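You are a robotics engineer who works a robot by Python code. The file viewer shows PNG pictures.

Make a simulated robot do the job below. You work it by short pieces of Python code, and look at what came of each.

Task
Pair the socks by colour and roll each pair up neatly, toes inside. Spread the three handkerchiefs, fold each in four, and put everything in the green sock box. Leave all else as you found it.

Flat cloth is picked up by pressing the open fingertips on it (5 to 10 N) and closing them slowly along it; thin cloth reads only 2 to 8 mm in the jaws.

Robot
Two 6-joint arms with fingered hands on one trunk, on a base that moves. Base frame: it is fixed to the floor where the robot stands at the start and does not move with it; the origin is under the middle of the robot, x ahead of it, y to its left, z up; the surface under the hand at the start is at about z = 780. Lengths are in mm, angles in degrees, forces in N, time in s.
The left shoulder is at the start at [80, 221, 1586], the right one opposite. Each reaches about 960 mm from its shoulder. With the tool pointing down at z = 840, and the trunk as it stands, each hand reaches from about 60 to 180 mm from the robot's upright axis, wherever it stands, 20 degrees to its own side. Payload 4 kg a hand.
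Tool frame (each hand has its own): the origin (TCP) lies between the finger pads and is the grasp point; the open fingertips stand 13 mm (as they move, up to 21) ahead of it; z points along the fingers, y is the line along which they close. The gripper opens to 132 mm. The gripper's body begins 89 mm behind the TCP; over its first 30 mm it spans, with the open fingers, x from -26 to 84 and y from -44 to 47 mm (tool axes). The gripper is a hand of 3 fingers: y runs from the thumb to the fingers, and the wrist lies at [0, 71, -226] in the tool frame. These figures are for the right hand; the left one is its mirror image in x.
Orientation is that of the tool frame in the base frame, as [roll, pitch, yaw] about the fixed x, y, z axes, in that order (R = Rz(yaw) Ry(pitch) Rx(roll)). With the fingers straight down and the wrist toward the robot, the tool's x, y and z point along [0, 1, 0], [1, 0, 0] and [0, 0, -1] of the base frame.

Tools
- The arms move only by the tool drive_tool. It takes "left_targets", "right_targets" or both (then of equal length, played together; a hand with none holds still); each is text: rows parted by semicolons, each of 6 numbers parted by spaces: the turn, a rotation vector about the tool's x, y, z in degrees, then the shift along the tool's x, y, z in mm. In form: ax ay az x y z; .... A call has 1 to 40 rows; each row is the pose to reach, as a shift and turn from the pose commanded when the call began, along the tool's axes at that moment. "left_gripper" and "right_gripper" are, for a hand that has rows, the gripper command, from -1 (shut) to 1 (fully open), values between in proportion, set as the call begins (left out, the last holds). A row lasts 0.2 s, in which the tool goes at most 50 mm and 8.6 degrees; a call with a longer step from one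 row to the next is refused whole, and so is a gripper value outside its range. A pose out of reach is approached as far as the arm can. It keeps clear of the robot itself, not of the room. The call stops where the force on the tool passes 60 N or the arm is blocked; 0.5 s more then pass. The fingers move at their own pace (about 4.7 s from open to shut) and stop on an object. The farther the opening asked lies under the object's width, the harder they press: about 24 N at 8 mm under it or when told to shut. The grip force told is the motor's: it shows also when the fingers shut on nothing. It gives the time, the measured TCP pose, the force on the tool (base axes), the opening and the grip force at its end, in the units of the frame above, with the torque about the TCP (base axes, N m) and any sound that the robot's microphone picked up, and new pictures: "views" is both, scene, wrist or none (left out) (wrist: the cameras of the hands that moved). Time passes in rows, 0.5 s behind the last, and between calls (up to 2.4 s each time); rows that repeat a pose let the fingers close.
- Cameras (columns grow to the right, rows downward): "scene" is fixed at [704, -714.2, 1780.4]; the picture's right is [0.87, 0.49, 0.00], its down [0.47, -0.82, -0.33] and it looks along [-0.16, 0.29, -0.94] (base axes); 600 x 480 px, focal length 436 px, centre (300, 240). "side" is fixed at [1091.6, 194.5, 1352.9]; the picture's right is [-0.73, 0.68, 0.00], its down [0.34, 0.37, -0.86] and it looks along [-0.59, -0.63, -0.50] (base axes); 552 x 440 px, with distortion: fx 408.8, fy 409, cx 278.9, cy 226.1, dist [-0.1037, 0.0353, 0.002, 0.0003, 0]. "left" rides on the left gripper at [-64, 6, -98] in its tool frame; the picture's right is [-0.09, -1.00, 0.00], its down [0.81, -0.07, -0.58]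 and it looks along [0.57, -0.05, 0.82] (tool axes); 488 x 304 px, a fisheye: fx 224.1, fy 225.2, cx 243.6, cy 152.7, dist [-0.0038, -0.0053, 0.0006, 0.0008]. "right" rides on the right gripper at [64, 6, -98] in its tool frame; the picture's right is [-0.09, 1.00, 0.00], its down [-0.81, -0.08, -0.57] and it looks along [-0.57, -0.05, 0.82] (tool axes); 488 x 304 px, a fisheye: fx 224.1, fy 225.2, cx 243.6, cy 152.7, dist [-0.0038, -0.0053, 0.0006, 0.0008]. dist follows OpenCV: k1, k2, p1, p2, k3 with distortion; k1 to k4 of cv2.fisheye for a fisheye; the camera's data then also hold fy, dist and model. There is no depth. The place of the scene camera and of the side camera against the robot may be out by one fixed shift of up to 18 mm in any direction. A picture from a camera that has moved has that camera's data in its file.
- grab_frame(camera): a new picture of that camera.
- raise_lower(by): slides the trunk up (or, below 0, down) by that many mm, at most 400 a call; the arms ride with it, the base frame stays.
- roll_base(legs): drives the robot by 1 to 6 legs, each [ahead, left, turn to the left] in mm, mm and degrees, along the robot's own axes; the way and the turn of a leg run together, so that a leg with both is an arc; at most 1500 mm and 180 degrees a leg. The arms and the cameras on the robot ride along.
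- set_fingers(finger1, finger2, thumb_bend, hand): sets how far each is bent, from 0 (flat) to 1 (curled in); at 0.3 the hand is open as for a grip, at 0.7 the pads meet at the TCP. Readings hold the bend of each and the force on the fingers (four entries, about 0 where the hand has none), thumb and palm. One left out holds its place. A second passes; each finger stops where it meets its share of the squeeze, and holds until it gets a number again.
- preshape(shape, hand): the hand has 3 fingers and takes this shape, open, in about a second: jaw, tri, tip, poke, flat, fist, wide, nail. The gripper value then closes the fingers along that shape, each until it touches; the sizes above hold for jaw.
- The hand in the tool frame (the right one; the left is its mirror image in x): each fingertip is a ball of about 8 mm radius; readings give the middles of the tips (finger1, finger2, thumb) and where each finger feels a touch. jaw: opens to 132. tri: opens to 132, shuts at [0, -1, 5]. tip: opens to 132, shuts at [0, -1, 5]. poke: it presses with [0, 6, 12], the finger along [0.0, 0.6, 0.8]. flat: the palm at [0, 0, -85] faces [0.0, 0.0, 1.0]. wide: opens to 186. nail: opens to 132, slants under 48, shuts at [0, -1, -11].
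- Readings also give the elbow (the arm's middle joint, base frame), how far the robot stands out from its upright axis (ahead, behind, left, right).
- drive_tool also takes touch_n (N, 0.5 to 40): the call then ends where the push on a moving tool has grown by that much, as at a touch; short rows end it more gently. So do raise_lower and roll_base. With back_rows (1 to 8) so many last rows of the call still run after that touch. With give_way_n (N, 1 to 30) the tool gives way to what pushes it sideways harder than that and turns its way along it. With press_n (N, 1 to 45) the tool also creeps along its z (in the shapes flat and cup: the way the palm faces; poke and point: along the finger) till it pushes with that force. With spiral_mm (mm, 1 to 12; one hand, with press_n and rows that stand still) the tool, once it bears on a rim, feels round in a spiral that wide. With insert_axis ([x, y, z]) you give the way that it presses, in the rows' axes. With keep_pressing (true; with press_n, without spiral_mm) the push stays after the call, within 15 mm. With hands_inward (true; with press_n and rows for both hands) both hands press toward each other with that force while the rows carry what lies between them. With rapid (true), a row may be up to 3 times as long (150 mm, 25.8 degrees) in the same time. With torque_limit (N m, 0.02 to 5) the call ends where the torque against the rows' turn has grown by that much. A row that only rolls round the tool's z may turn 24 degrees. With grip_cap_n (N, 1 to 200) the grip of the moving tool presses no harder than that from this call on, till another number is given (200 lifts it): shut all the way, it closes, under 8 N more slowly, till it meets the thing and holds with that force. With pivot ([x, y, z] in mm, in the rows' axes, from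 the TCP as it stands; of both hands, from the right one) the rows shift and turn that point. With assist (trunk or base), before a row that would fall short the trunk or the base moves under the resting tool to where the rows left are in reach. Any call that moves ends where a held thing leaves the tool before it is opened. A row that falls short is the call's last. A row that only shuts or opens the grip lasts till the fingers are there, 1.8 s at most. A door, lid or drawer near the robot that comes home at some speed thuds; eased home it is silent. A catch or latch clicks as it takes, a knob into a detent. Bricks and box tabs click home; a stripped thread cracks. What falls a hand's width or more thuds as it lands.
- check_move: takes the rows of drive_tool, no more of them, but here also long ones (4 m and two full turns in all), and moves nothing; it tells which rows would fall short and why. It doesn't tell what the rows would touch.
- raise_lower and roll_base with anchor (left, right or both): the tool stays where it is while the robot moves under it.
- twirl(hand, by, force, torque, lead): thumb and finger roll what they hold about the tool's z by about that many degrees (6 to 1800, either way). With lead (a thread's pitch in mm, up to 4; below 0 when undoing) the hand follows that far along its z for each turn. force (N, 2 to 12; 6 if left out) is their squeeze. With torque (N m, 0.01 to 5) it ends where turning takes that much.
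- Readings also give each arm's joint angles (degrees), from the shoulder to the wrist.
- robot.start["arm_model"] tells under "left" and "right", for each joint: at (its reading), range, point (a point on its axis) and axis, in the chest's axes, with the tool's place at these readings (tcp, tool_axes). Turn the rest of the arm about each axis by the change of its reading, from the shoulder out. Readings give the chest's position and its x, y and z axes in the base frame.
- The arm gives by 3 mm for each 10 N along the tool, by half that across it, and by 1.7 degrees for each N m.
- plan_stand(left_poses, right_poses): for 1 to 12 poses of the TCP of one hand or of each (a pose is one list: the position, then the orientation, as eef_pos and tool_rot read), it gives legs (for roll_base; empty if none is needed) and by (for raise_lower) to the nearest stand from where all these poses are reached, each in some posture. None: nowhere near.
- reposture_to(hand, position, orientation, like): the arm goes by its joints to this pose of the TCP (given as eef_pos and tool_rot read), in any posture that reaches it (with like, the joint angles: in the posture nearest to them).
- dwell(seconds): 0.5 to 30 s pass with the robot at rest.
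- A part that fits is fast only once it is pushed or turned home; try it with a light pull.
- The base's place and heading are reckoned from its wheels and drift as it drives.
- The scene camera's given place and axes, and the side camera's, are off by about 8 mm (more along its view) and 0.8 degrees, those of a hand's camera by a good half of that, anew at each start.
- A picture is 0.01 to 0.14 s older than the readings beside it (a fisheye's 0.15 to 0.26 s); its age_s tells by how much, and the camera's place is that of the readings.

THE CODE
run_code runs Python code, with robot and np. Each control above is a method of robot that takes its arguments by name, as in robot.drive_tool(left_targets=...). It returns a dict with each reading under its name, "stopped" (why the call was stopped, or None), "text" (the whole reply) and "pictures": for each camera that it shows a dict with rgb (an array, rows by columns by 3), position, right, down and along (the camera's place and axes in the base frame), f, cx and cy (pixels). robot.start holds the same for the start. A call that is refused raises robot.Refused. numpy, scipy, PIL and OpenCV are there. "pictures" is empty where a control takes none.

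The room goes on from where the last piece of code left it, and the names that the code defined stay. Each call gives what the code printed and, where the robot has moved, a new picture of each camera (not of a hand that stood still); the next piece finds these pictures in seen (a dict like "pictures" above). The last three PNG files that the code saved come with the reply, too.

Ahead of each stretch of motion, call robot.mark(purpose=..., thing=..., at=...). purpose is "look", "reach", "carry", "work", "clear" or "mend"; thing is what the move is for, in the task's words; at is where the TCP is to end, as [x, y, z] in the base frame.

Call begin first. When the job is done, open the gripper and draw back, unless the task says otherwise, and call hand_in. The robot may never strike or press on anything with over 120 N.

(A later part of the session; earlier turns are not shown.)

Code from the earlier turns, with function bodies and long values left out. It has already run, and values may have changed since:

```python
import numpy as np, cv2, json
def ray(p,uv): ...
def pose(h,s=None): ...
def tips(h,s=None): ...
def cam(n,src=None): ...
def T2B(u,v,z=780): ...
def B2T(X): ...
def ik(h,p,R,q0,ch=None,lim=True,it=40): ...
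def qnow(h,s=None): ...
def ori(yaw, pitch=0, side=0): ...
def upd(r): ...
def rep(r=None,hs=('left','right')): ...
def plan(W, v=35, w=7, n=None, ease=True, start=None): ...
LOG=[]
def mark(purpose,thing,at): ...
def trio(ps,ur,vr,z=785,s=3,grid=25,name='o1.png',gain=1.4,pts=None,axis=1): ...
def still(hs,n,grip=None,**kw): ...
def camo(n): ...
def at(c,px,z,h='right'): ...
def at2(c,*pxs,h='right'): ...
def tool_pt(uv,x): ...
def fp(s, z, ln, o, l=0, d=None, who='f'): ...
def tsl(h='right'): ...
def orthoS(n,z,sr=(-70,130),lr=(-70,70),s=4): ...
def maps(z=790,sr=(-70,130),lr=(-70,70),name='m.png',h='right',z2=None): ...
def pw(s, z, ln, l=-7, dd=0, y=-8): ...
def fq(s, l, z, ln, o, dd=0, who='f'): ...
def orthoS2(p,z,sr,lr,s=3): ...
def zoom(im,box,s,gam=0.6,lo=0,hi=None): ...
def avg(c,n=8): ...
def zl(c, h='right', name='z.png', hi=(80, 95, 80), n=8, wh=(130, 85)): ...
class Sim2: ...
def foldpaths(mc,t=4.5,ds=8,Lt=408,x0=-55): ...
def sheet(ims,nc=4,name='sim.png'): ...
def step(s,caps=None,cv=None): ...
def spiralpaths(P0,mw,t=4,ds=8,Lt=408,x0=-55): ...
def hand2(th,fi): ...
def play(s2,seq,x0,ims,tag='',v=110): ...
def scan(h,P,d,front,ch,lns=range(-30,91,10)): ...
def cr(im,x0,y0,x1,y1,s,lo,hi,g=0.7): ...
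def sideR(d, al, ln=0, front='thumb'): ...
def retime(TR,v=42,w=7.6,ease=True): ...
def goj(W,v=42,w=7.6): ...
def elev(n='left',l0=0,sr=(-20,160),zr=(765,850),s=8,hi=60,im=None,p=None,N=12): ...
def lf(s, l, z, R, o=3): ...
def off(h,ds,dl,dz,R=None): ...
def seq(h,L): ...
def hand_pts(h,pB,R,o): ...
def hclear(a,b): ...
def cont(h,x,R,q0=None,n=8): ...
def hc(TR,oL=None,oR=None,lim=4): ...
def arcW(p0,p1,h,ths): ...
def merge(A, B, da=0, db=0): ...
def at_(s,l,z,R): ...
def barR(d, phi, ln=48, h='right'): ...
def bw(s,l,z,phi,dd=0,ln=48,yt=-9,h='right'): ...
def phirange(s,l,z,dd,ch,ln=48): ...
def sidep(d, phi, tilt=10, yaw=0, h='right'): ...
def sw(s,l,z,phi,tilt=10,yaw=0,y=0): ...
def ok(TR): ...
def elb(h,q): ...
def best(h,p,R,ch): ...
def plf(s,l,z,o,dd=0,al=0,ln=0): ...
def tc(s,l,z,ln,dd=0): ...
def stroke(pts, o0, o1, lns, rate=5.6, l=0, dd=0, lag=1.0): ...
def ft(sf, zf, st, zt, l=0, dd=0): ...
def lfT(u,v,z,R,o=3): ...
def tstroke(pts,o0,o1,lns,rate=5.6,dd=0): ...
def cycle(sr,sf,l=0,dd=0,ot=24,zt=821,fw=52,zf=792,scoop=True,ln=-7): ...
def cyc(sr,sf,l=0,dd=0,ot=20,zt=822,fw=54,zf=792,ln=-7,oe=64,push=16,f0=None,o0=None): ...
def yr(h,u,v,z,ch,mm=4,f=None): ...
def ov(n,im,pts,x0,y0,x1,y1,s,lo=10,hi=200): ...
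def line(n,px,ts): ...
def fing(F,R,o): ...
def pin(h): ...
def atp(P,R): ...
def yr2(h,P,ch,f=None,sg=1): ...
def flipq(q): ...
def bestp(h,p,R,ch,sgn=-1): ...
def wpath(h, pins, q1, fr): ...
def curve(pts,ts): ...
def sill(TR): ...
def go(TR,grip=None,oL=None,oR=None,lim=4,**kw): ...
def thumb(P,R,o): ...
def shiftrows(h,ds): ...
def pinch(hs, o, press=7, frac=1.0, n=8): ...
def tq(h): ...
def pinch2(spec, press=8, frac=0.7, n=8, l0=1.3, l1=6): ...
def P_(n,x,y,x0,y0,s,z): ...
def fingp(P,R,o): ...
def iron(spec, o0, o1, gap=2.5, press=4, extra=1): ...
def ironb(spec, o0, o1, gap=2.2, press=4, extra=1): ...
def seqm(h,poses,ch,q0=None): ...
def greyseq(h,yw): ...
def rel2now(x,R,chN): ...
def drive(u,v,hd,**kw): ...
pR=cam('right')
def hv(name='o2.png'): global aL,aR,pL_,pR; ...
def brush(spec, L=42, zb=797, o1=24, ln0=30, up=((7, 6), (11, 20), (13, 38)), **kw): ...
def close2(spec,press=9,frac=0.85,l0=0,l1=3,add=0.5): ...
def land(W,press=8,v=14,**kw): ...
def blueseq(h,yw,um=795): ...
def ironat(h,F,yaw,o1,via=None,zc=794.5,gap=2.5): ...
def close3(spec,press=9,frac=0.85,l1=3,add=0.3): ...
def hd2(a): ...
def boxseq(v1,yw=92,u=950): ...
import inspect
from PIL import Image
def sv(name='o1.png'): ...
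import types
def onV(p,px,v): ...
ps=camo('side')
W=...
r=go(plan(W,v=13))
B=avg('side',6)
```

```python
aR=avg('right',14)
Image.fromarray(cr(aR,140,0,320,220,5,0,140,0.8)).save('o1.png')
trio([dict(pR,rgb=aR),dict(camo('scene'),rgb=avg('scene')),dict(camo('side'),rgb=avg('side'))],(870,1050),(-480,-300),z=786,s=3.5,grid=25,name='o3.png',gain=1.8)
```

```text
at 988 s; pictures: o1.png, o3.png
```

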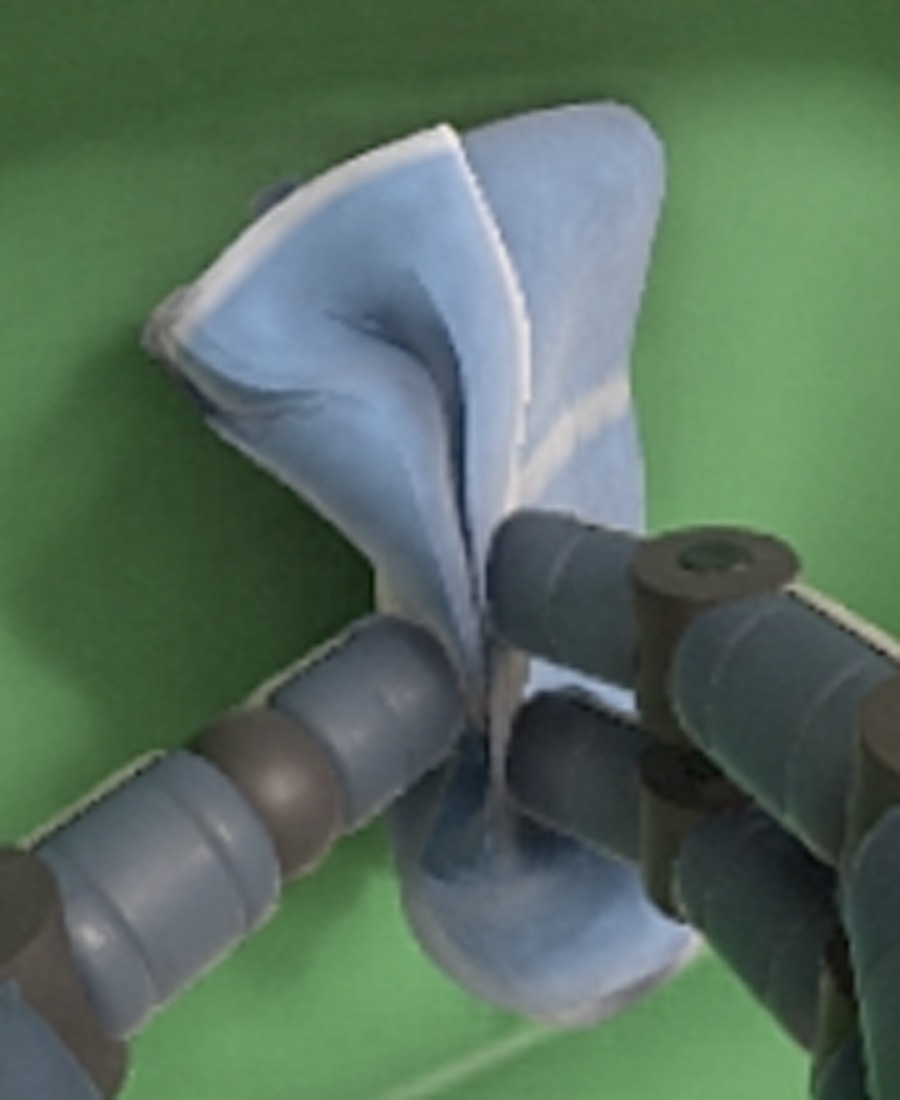

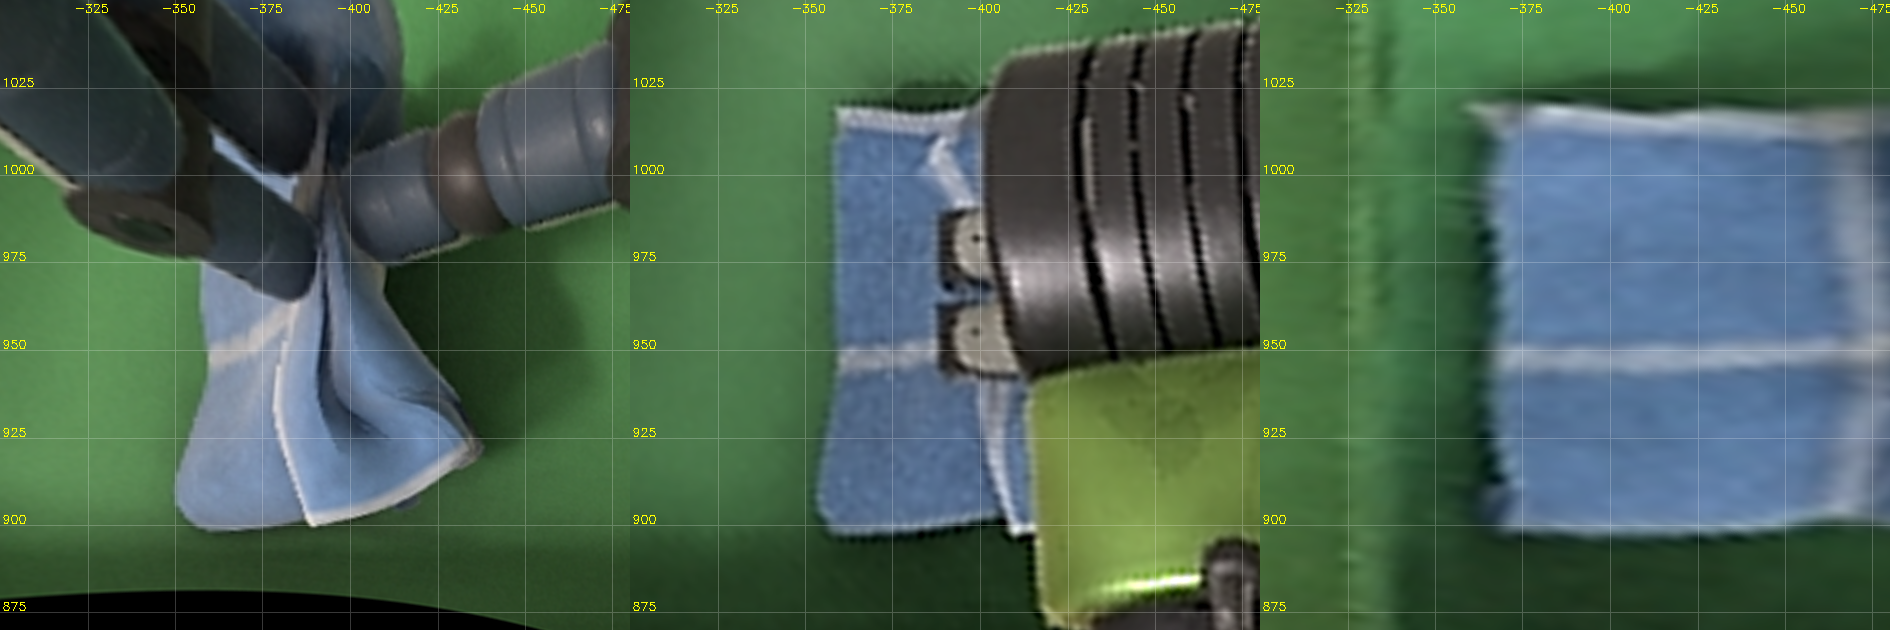

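```python
W={'right':[atp((957,-445,830),ori(91,30)),atp((957,-476,809),ori(91,32))]}
r=go(plan(W,v=13)); rep(r,['right'])
mark('clear','blue handkerchief',(957,-480,850))
R=ori(91,32)
TR={'right':[(T2B(*atp(p,ori(91,l))[0]),ori(91,l)) for p,l in [((957,-476,809.5),32),((957,-476,811),31),((957,-477,813),29),((957,-479,817),26),((957,-481,825),22),((957,-481,837),17),((957,-478,848),12),((957,-475,853),9)]]}
r=go(TR,grip={'right':22}); rep(r,['right']); hv()
trio([dict(pR,rgb=aR),dict(camo('side'),rgb=avg('side'))],(870,1050),(-540,-340),z=790,s=4,grid=25,name='o3.png',gain=1.8)
```

```text
hand gap [273, 280, 289, 298, 309, 320, 330, 335] lowest 794
sim right 8 rows, err 0.2 margins [ 99.  90.  46. 154.  32.  81.] end [  8.  27.  48.  -8. -74. -91.]
arm clearance 354
  > right joints allow a turn about the tool's z of: [30.0, -70.0]
right T [ 956.8 -477.5  813.5] yaw 91 z [-0.02  0.53 -0.85] F [ 0.3  0.5 -1.3] open 1.7 grip 24.3 tips [[11.8, 3.3, 6.1], [-11.8, 4.8, 6.2], [0.1, -14.4, 2.2]] ff [0.0, 0.0, 0.0, 0.0, 0.0, 0.0] q [  8.  26.  49.  -8. -75. -91.]
t 990.1 chest [ 339. -306. 1490.] [235.2, -390.4, -10.7]
hand gap [335, 330, 323, 313, 298, 278, 256, 242] lowest 795
sim right 8 rows, err 0.3 margins [ 99.  90.  46. 133.  26.  81.] end [ -2.  24.  61. -31. -89. -81.]
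arm clearance 328
  > right joints allow a turn about the tool's z of: [260.0, -80.0]
right T [ 957.8 -475.6  857.7] yaw 91 z [ 0.    0.15 -0.99] F [ 0.5  0.  -0.1] open 23.8 grip 0.1 tips [[11.8, 20.3, 5.6], [-12.0, 18.3, 4.8], [0.0, -20.0, 4.4]] ff [0.1, 0.0, 0.1, 0.0, 0.0, 0.0] q [ -2.  23.  62. -31. -89. -81.]
t 992.2 chest [ 339. -305. 1490.] [235.2, -390.4, -10.7]
at 992 s; pictures: scene, right, side, o2.png, o3.png
```

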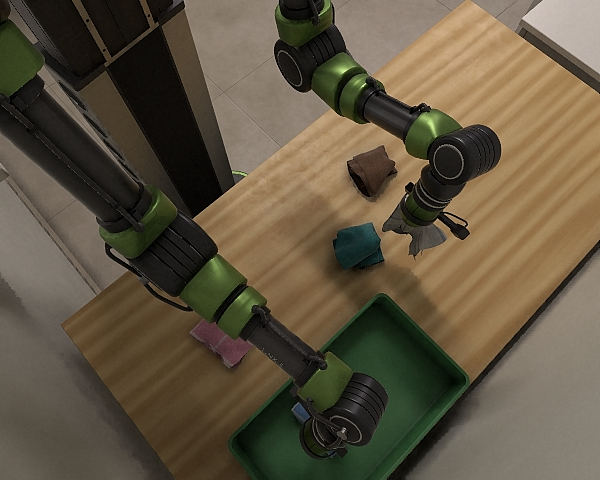

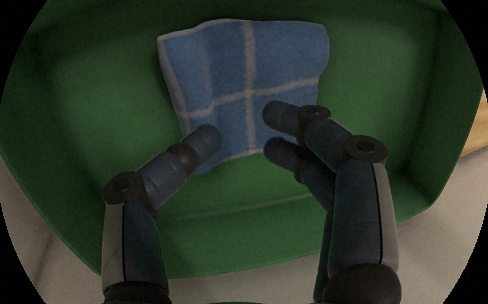

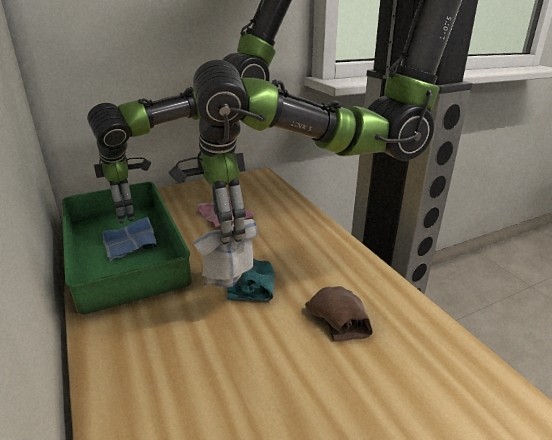

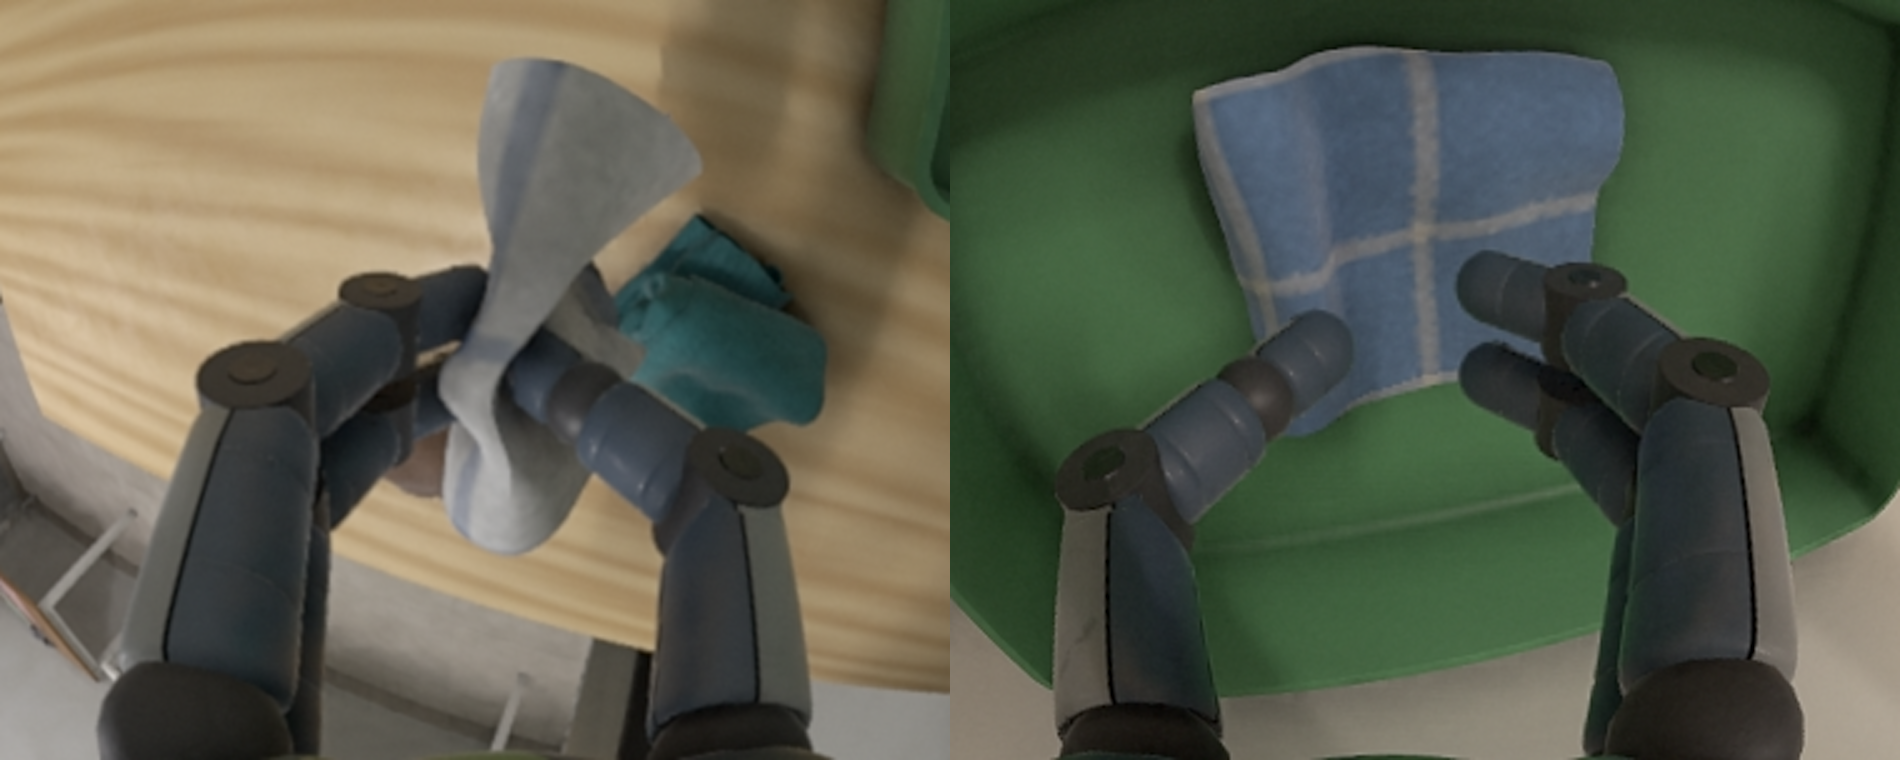

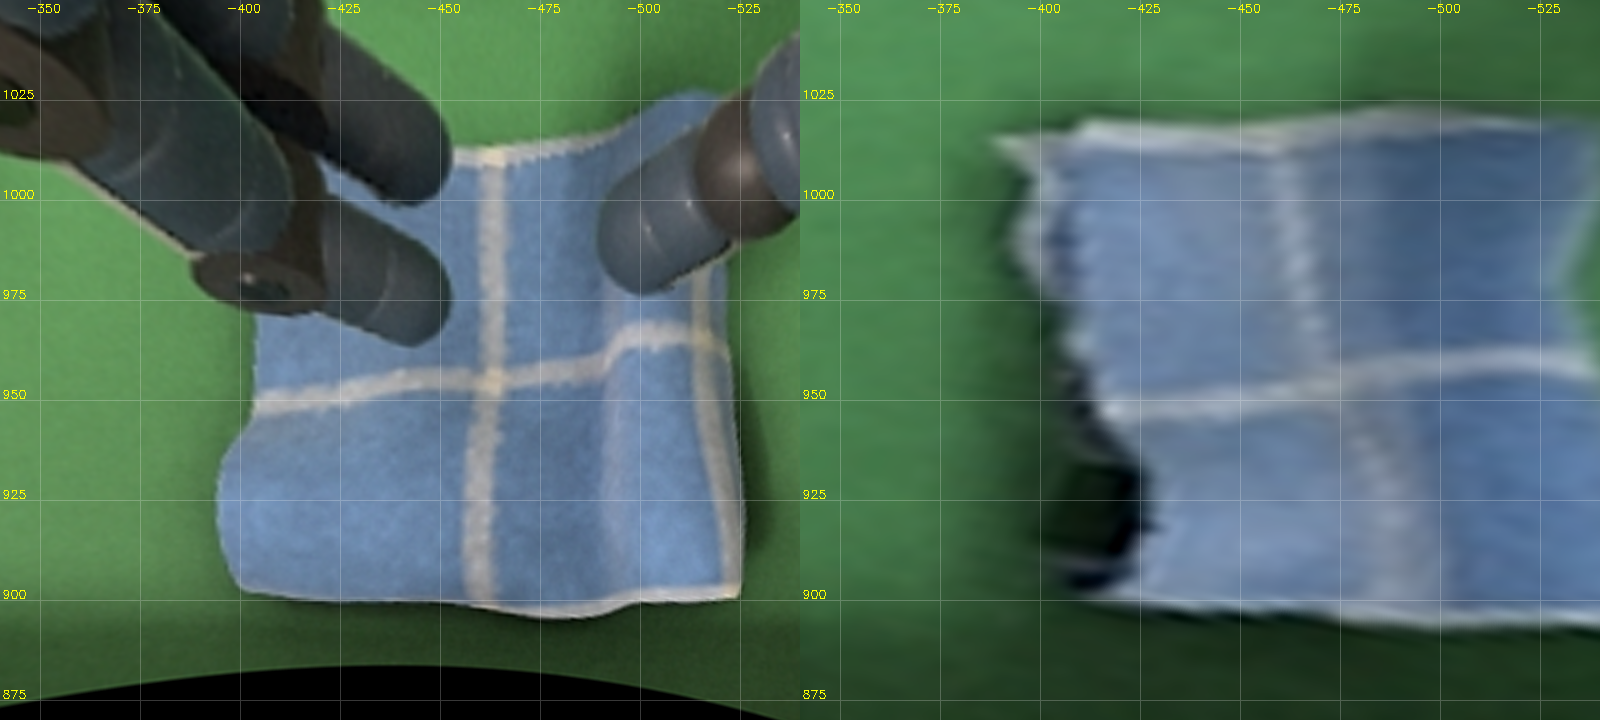

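```python
B=avg('side',24); A=avg('scene',10); aR=avg('right',16)
Image.fromarray(np.concatenate([cr(B,92,205,172,270,12,0,200,0.6),cr(aR,140,0,350,195,4,0,140,0.7)],1)).save('o1.png')
```

```text
at 992 s; pictures: o1.png
```

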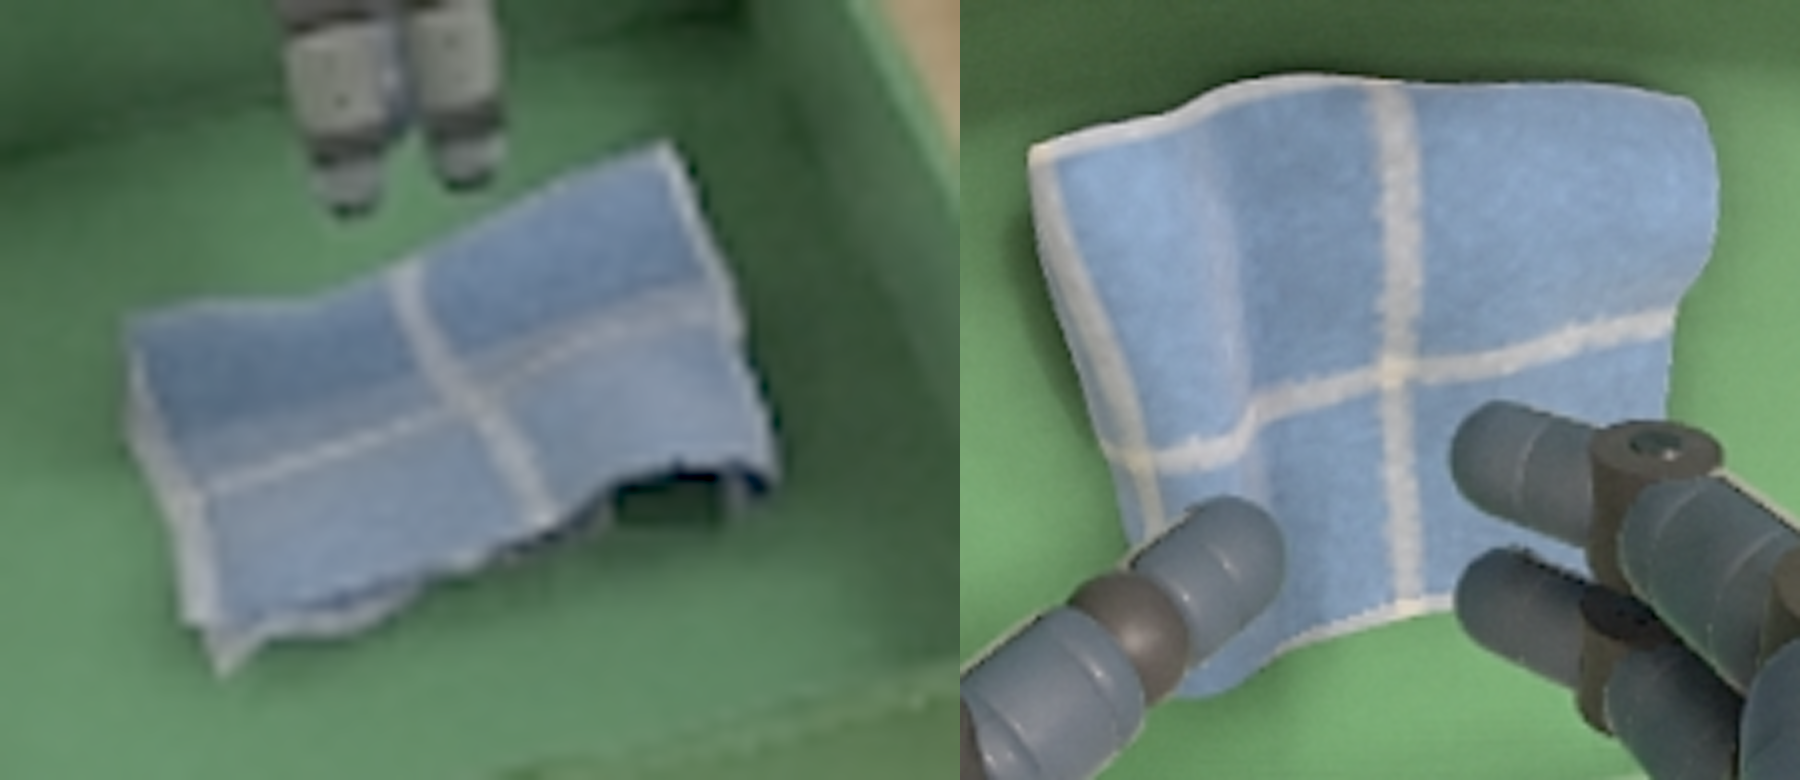

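```python
for sd in (0,-4,-8):
  for u in (972,1000):
    out=[]
    for o in (4,60):
        x=fingp((u,-447,798),ori(91,-4 if o==4 else -1,sd),o); q,e,m=ik('right',T2B(*x[0]),x[1],qnow('right')); out.append((round(e,1),q.round()))
    print(sd,u,out)
```

```text
0 972 [(np.float64(0.8), array([ -9.,  43.,  14., -44., -75., -57.])), (np.float64(0.2), array([ -5.,  36.,  30., -41., -78., -66.]))]
0 1000 [(np.float64(24.3), array([ -9.,  41.,  22., -42., -79., -62.])), (np.float64(15.7), array([ -5.,  41.,  22., -41., -75., -65.]))]
-4 972 [(np.float64(0.2), array([-10.,  34.,  32., -44., -79., -60.])), (np.float64(0.0), array([ -6.,  30.,  39., -42., -78., -66.]))]
-4 1000 [(np.float64(12.7), array([ -9.,  40.,  22., -44., -76., -58.])), (np.float64(1.0), array([ -5.,  43.,  14., -44., -69., -58.]))]
-8 972 [(np.float64(0.1), array([-10.,  29.,  40., -45., -79., -59.])), (np.float64(0.0), array([ -6.,  26.,  46., -43., -77., -64.]))]
-8 1000 [(np.float64(0.3), array([ -9.,  41.,  18., -47., -72., -52.])), (np.float64(0.2), array([ -5.,  34.,  31., -44., -73., -60.]))]
at 992 s; pictures: none, as the robot has not moved
```

```python
R=ori(91,-4,-2)
mark('work','smooth the blue handkerchief',(972,-455,803))
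r=go(plan({'right':[fingp((972,-446,860),R,4)],'left':[atp((868,-95,980),ori(88,26))]},v=22),grip={'right':4})
r=upd(robot.raise_lower(by=-45)); rep(r)
r=go(plan({'right':[fingp((972,-446,802),R,4)]},v=8)); t0=tq('right')
r=still(['right'],4,press_n=3); print(t0,tq('right')); rep(r,['right']); print([B2T(t).round(1) for t in tips('right')])
hv()
```

```text
hand gap [229, 202, 175, 148, 137] lowest 842
sim right 5 rows, err 0.2 margins [ 97.  90.  50. 121.  23.  92.] end [-10.  29.  52. -43. -92. -72.]
sim left 5 rows, err 0.2 margins [ 94.  75.  45. 144.   6.  73.] end [ -13.   16.   93.   15. -108.   99.]
arm clearance 234
left T [866.7 -96.5 939.9] yaw 88 z [ 0.02  0.43 -0.9 ] F [-1.1  0.3 -0.2] open 0.0 grip 24.4 tips [[-12.0, 2.8, 5.0], [11.9, 3.3, 6.9], [-0.2, -10.5, 3.0]] ff [0.1, 0.0, 0.0, 0.0, 0.0, 0.0] q [ -12.   16.   94.   15. -108.   99.]
right T [ 971.  -456.3  821. ] yaw 91 z [ 0.03 -0.06 -1.  ] F [0.  0.3 0.2] open 5.0 grip 0.0 tips [[12.2, 9.6, 5.0], [-11.8, 9.3, 5.3], [-0.1, -10.6, 4.7]] ff [0.0, 0.0, 0.0, 0.0, 0.1, 0.0] q [-10.  28.  54. -42. -92. -72.]
t 995.7 chest [ 339. -305. 1445.] [235.2, -390.4, -10.7]
hand gap [140, 140, 140, 140] lowest 792
sim right 4 rows, err 0.1 margins [ 97.  94.  46. 121.  24. 100.] end [-10.  30.  48. -43. -90. -70.]
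arm clearance 238
(array([ 0.061, -0.006,  0.009]), array([0.1, 0.5, 0.8])) (array([ 0.19 , -0.064, -0.001]), array([-0.1,  1.3,  0.2]))
  > right joints allow a turn about the tool's z of: [40.0, -90.0]
right T [ 972.1 -455.7  803.1] yaw 91 z [ 0.03 -0.07 -1.  ] F [-0.5  1.2  0.2] open 5.0 grip 0.1 tips [[12.2, 9.6, 5.0], [-11.8, 9.3, 5.3], [-0.1, -10.6, 4.7]] ff [0.0, 0.1, 0.0, 0.1, 0.1, 0.1] q [-10.  30.  47. -43. -89. -69.]
t 998.2 chest [ 340. -305. 1445.] [235.2, -390.4, -10.7]
[array([ 960. , -446.7,  797. ]), array([ 984. , -446.6,  797.5]), array([ 972.6, -466.6,  799.2])]
at 998 s; pictures: scene, right, left, side, o2.png
```

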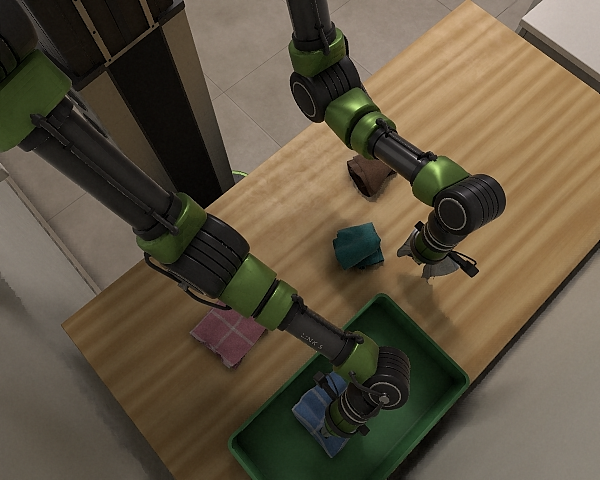

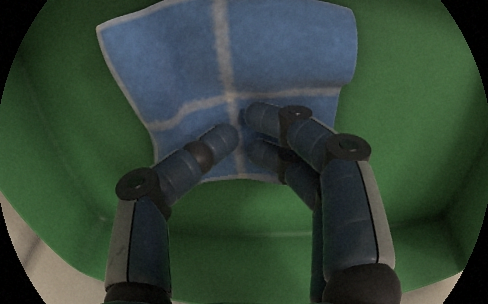

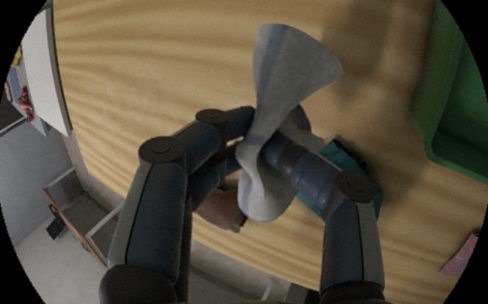

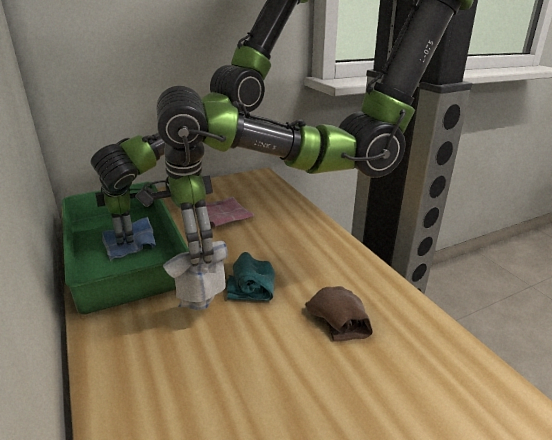

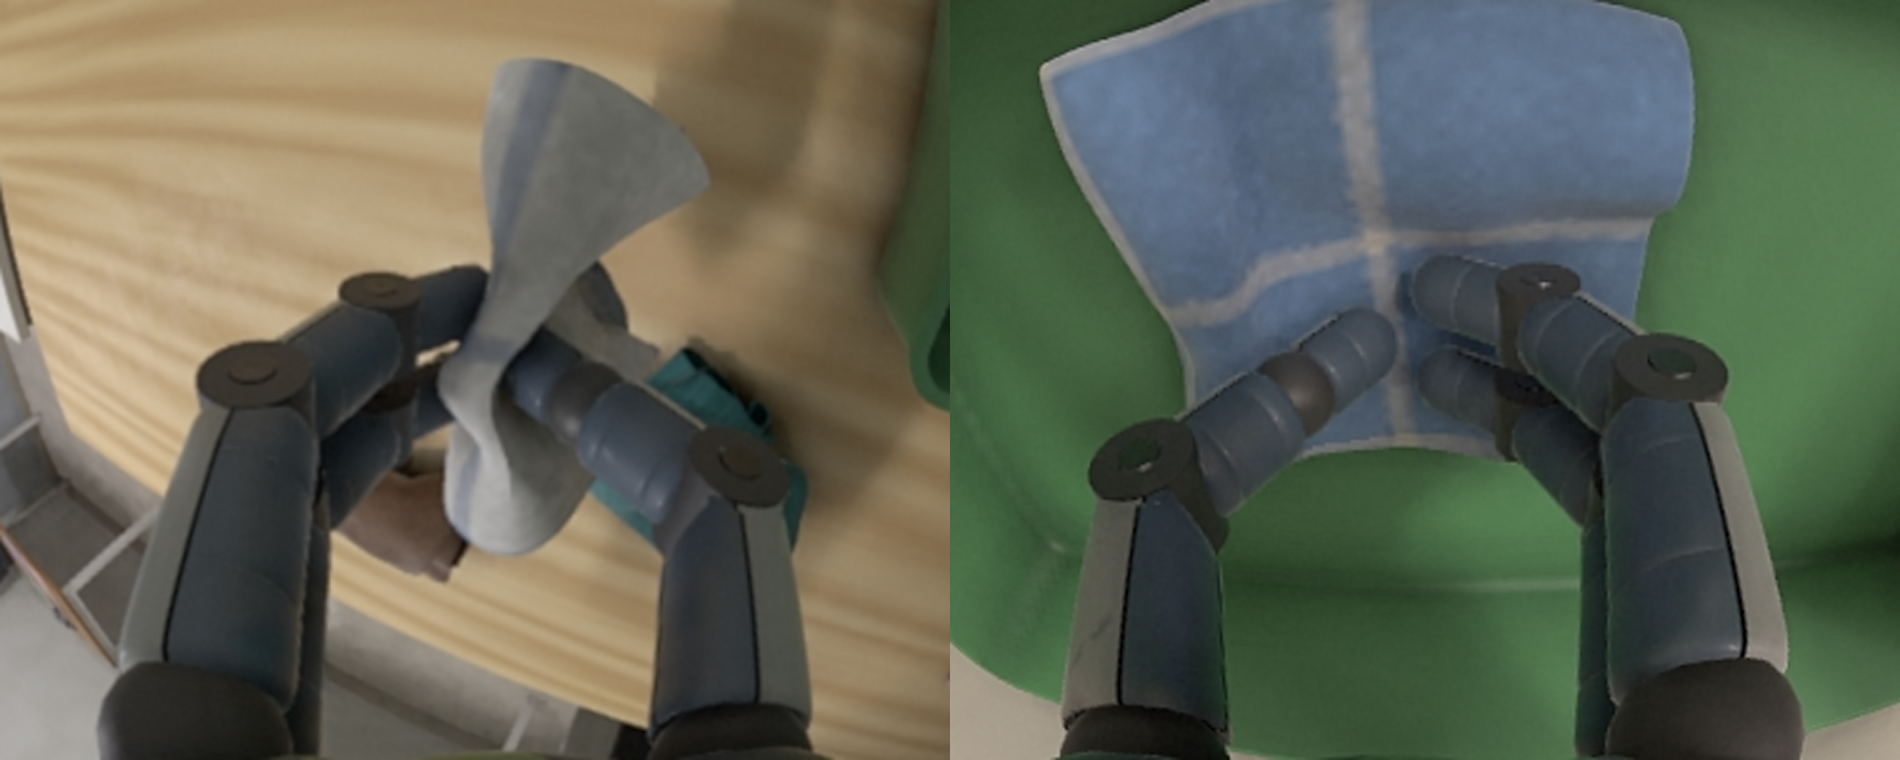

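```python
p,R=pose('right'); du=T2B(1,0,0)-T2B(0,0,0)
TR={'right':[(p+du*d,R) for d in (0,0,0,3,8,14,20,25,27)]}
r=go(TR,press_n=2.5); rep(r,['right']); print([B2T(t).round(1) for t in tips('right')])
pR=cam('right'); B=avg('side',16); aR=avg('right',8)
Image.fromarray(np.concatenate([cr(B,85,205,172,270,12,0,200,0.6),cr(aR,90,0,390,260,3,0,140,0.7)],1)).save('o1.png')
```

```text
hand gap [140, 140, 140, 141, 143, 146, 149, 152, 153] lowest 787
sim right 9 rows, err 0.3 margins [ 97.  86.  30. 121.  26. 103.] end [ -9.  38.  32. -43. -84. -65.]
arm clearance 237
  > right joints allow a turn about the tool's z of: [10.0, -90.0]
right T [1000.4 -455.6  800.3] yaw 91 z [ 0.03 -0.07 -1.  ] F [-1.1  0.2  3.1] open 5.0 grip 0.1 tips [[12.1, 8.7, 4.7], [-12.6, 10.1, 4.8], [-0.1, -10.6, 4.7]] ff [0.0, 0.0, 0.1, 0.0, 0.1, 0.1] q [ -9.  38.  32. -43. -84. -65.]
t 1000.4 chest [ 340. -305. 1445.] [235.2, -390.4, -10.7]
[array([ 988.3, -447.5,  794.6]), array([1013. , -445.7,  795.2]), array([1000.9, -466.6,  796.4])]
at 1001 s; pictures: scene, right, side, o1.png
```

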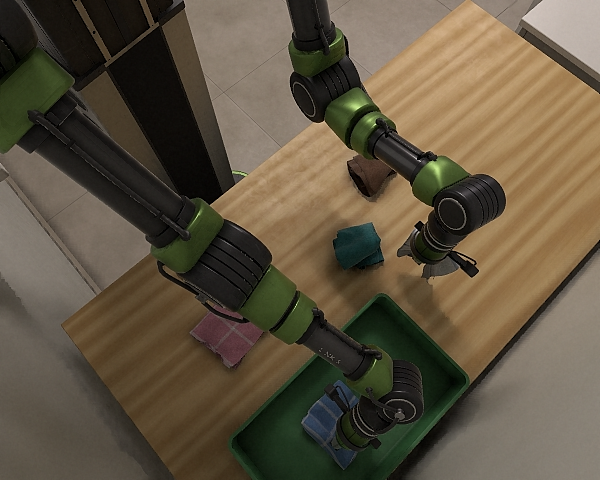

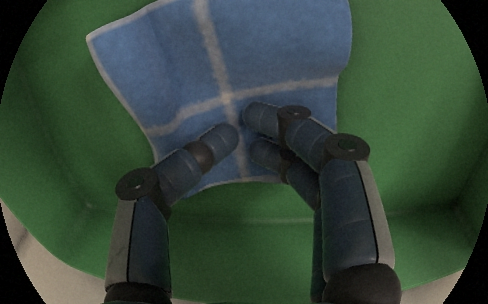

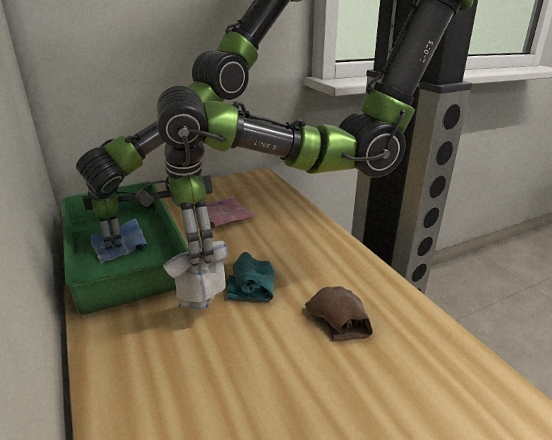

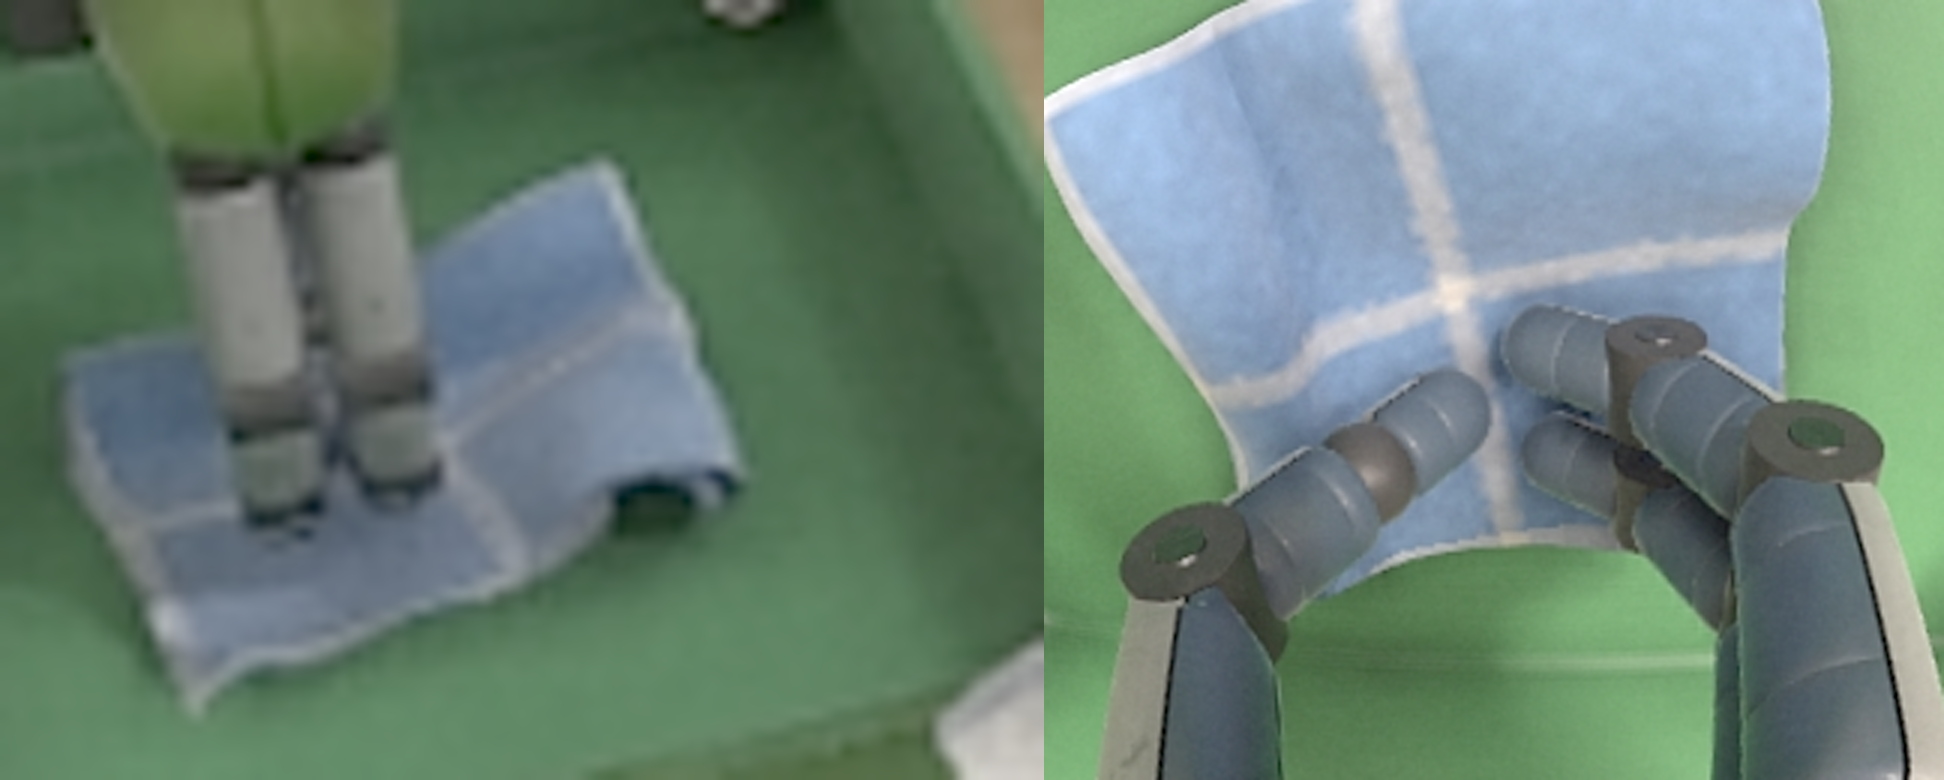

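```python
r=iron({'right':91},5,{'right':60},gap=2.0,press=4,extra=0); rep(r,['right']); print([B2T(t).round(1) for t in tips('right')])
pR=cam('right'); B=avg('side',12); aR=avg('right',8)
Image.fromarray(np.concatenate([cr(B,85,205,172,270,12,0,200,0.6),cr(aR,70,0,370,260,3,0,140,0.7)],1)).save('o1.png')
```

```text
hand gap [169, 172, 175, 178, 181, 184, 187, 189, 192, 194] lowest 785
sim right 10 rows, err 0.0 margins [ 99.  83.  26. 123.  33. 102.] end [ -5.  38.  33. -40. -82. -70.]
arm clearance 257
  > right joints allow a turn about the tool's z of: [10.0, -80.0]
right T [1001.6 -484.4  800.2] yaw 91 z [ 0.   -0.01 -1.  ] F [-0.4  2.3  5.9] open 28.7 grip 1.1 tips [[11.9, 29.1, 4.9], [-11.6, 26.7, 4.8], [-0.2, -16.6, 4.1]] ff [0.1, 0.0, 0.1, 0.1, 0.0, 0.1] q [ -5.  37.  35. -40. -82. -71.]
t 1003.3 chest [ 339. -305. 1445.] [235.2, -390.4, -10.7]
[array([ 989.3, -455.5,  795.1]), array([1012.8, -457.5,  795.3]), array([1002.1, -501. ,  796.2])]
at 1003 s; pictures: scene, right, side, o1.png
```

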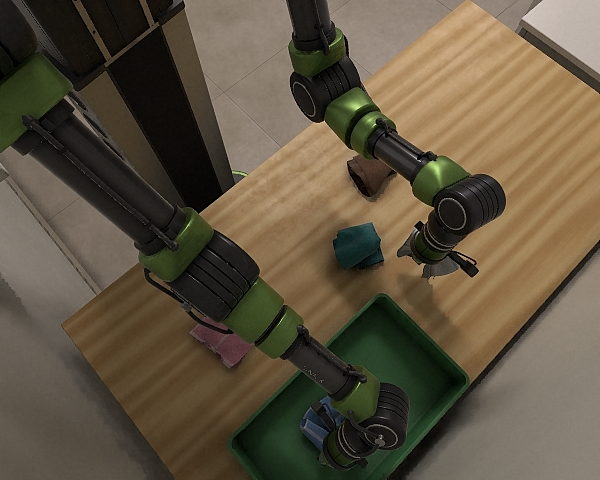

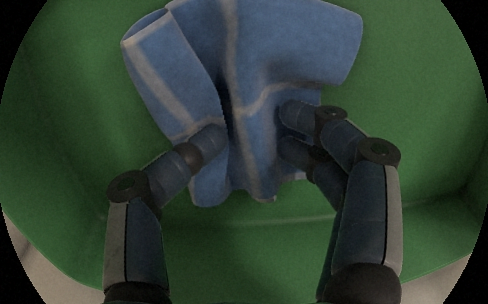

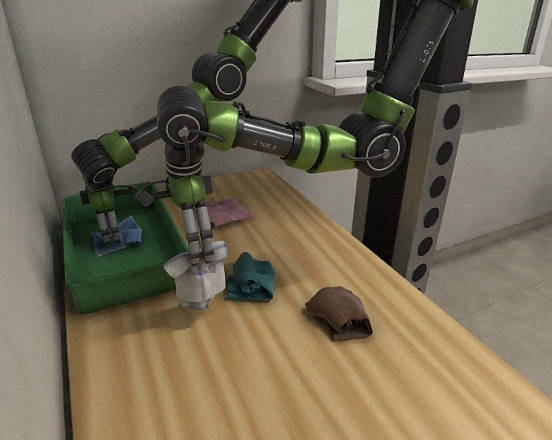

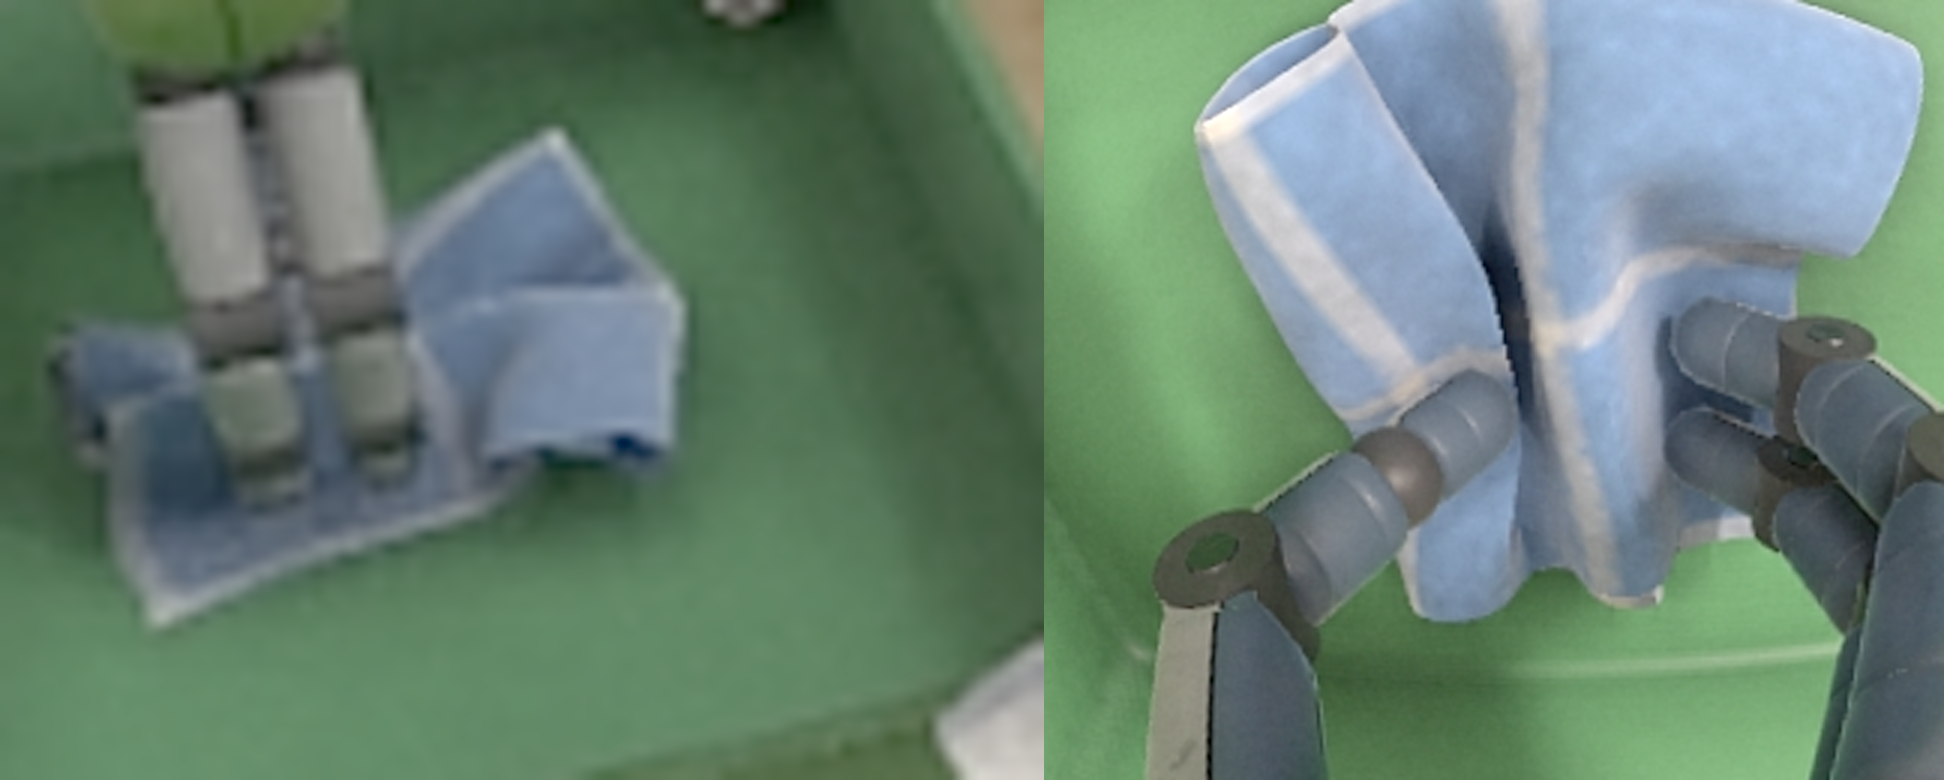

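```python
print(LOG[-1])
aR=avg('right',4); Image.fromarray(cr(aR,0,0,488,304,3.5,0,160,0.7)).save('o1.png')
```

```text
clock: 1003.3
left_eef_pos: [802.5, -341.3, 939.4]
left_tool_rot: [154.2, 0.2, 161.2]
left_ft_force: [-1.2, 1.0, -0.4]
left_wrist_torque: [-0.14, -0.17, -0.08]
left_opening: 0.0
left_finger_force: 23.9
left_shape: jaw
left_bend: [0.72, 0.72, 0.67]
left_finger forces: [0.1, 0.1, 0.0, 0.0, 0.0, 0.1]
left_fingertips: [[-12.0, 2.8, 5.0], [11.9, 3.3, 6.9], [-0.2, -10.5, 3.0]]
left_joint angles: [-12.4, 15.7, 0.0, 94.1, 14.9, -107.8, 99.2]
left_elbow: [480.0, -241.1, 1095.0]
right_eef_pos: [820.2, -751.8, 800.2]
right_tool_rot: [-179.7, 0.2, 164.3]
right_ft_force: [0.3, 2.3, 5.9]
right_wrist_torque: [0.01, -0.02, -0.01]
right_opening: 28.7
right_finger_force: 1.1
right_shape: jaw
right_bend: [0.58, 0.59, 0.65]
right_finger forces: [0.1, 0.0, 0.1, 0.1, 0.0, 0.1]
right_fingertips: [[11.9, 29.1, 4.9], [-11.6, 26.7, 4.8], [-0.2, -16.6, 4.1]]
right_joint angles: [-4.6, 36.8, 0.0, 35.4, -40.1, -82.2, -71.1]
right_elbow: [524.0, -648.0, 1168.0]
right joints allow a turn about the tool's z of: [10.0, -80.0]
trunk travel left (down, up): [-698.0, 142.0]
robot x, y, heading: [235.2, -390.4, -10.7]
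stands out: [700.0, 290.0, 310.0, 310.0]
chest position: [237.1, -389.5, 1445.4]
chest axes: [[0.9823, -0.1871, -0.0025], [0.1871, 0.9823, -0.0001], [0.0025, -0.0004, 1.0]]
at 1003 s; pictures: o1.png
```

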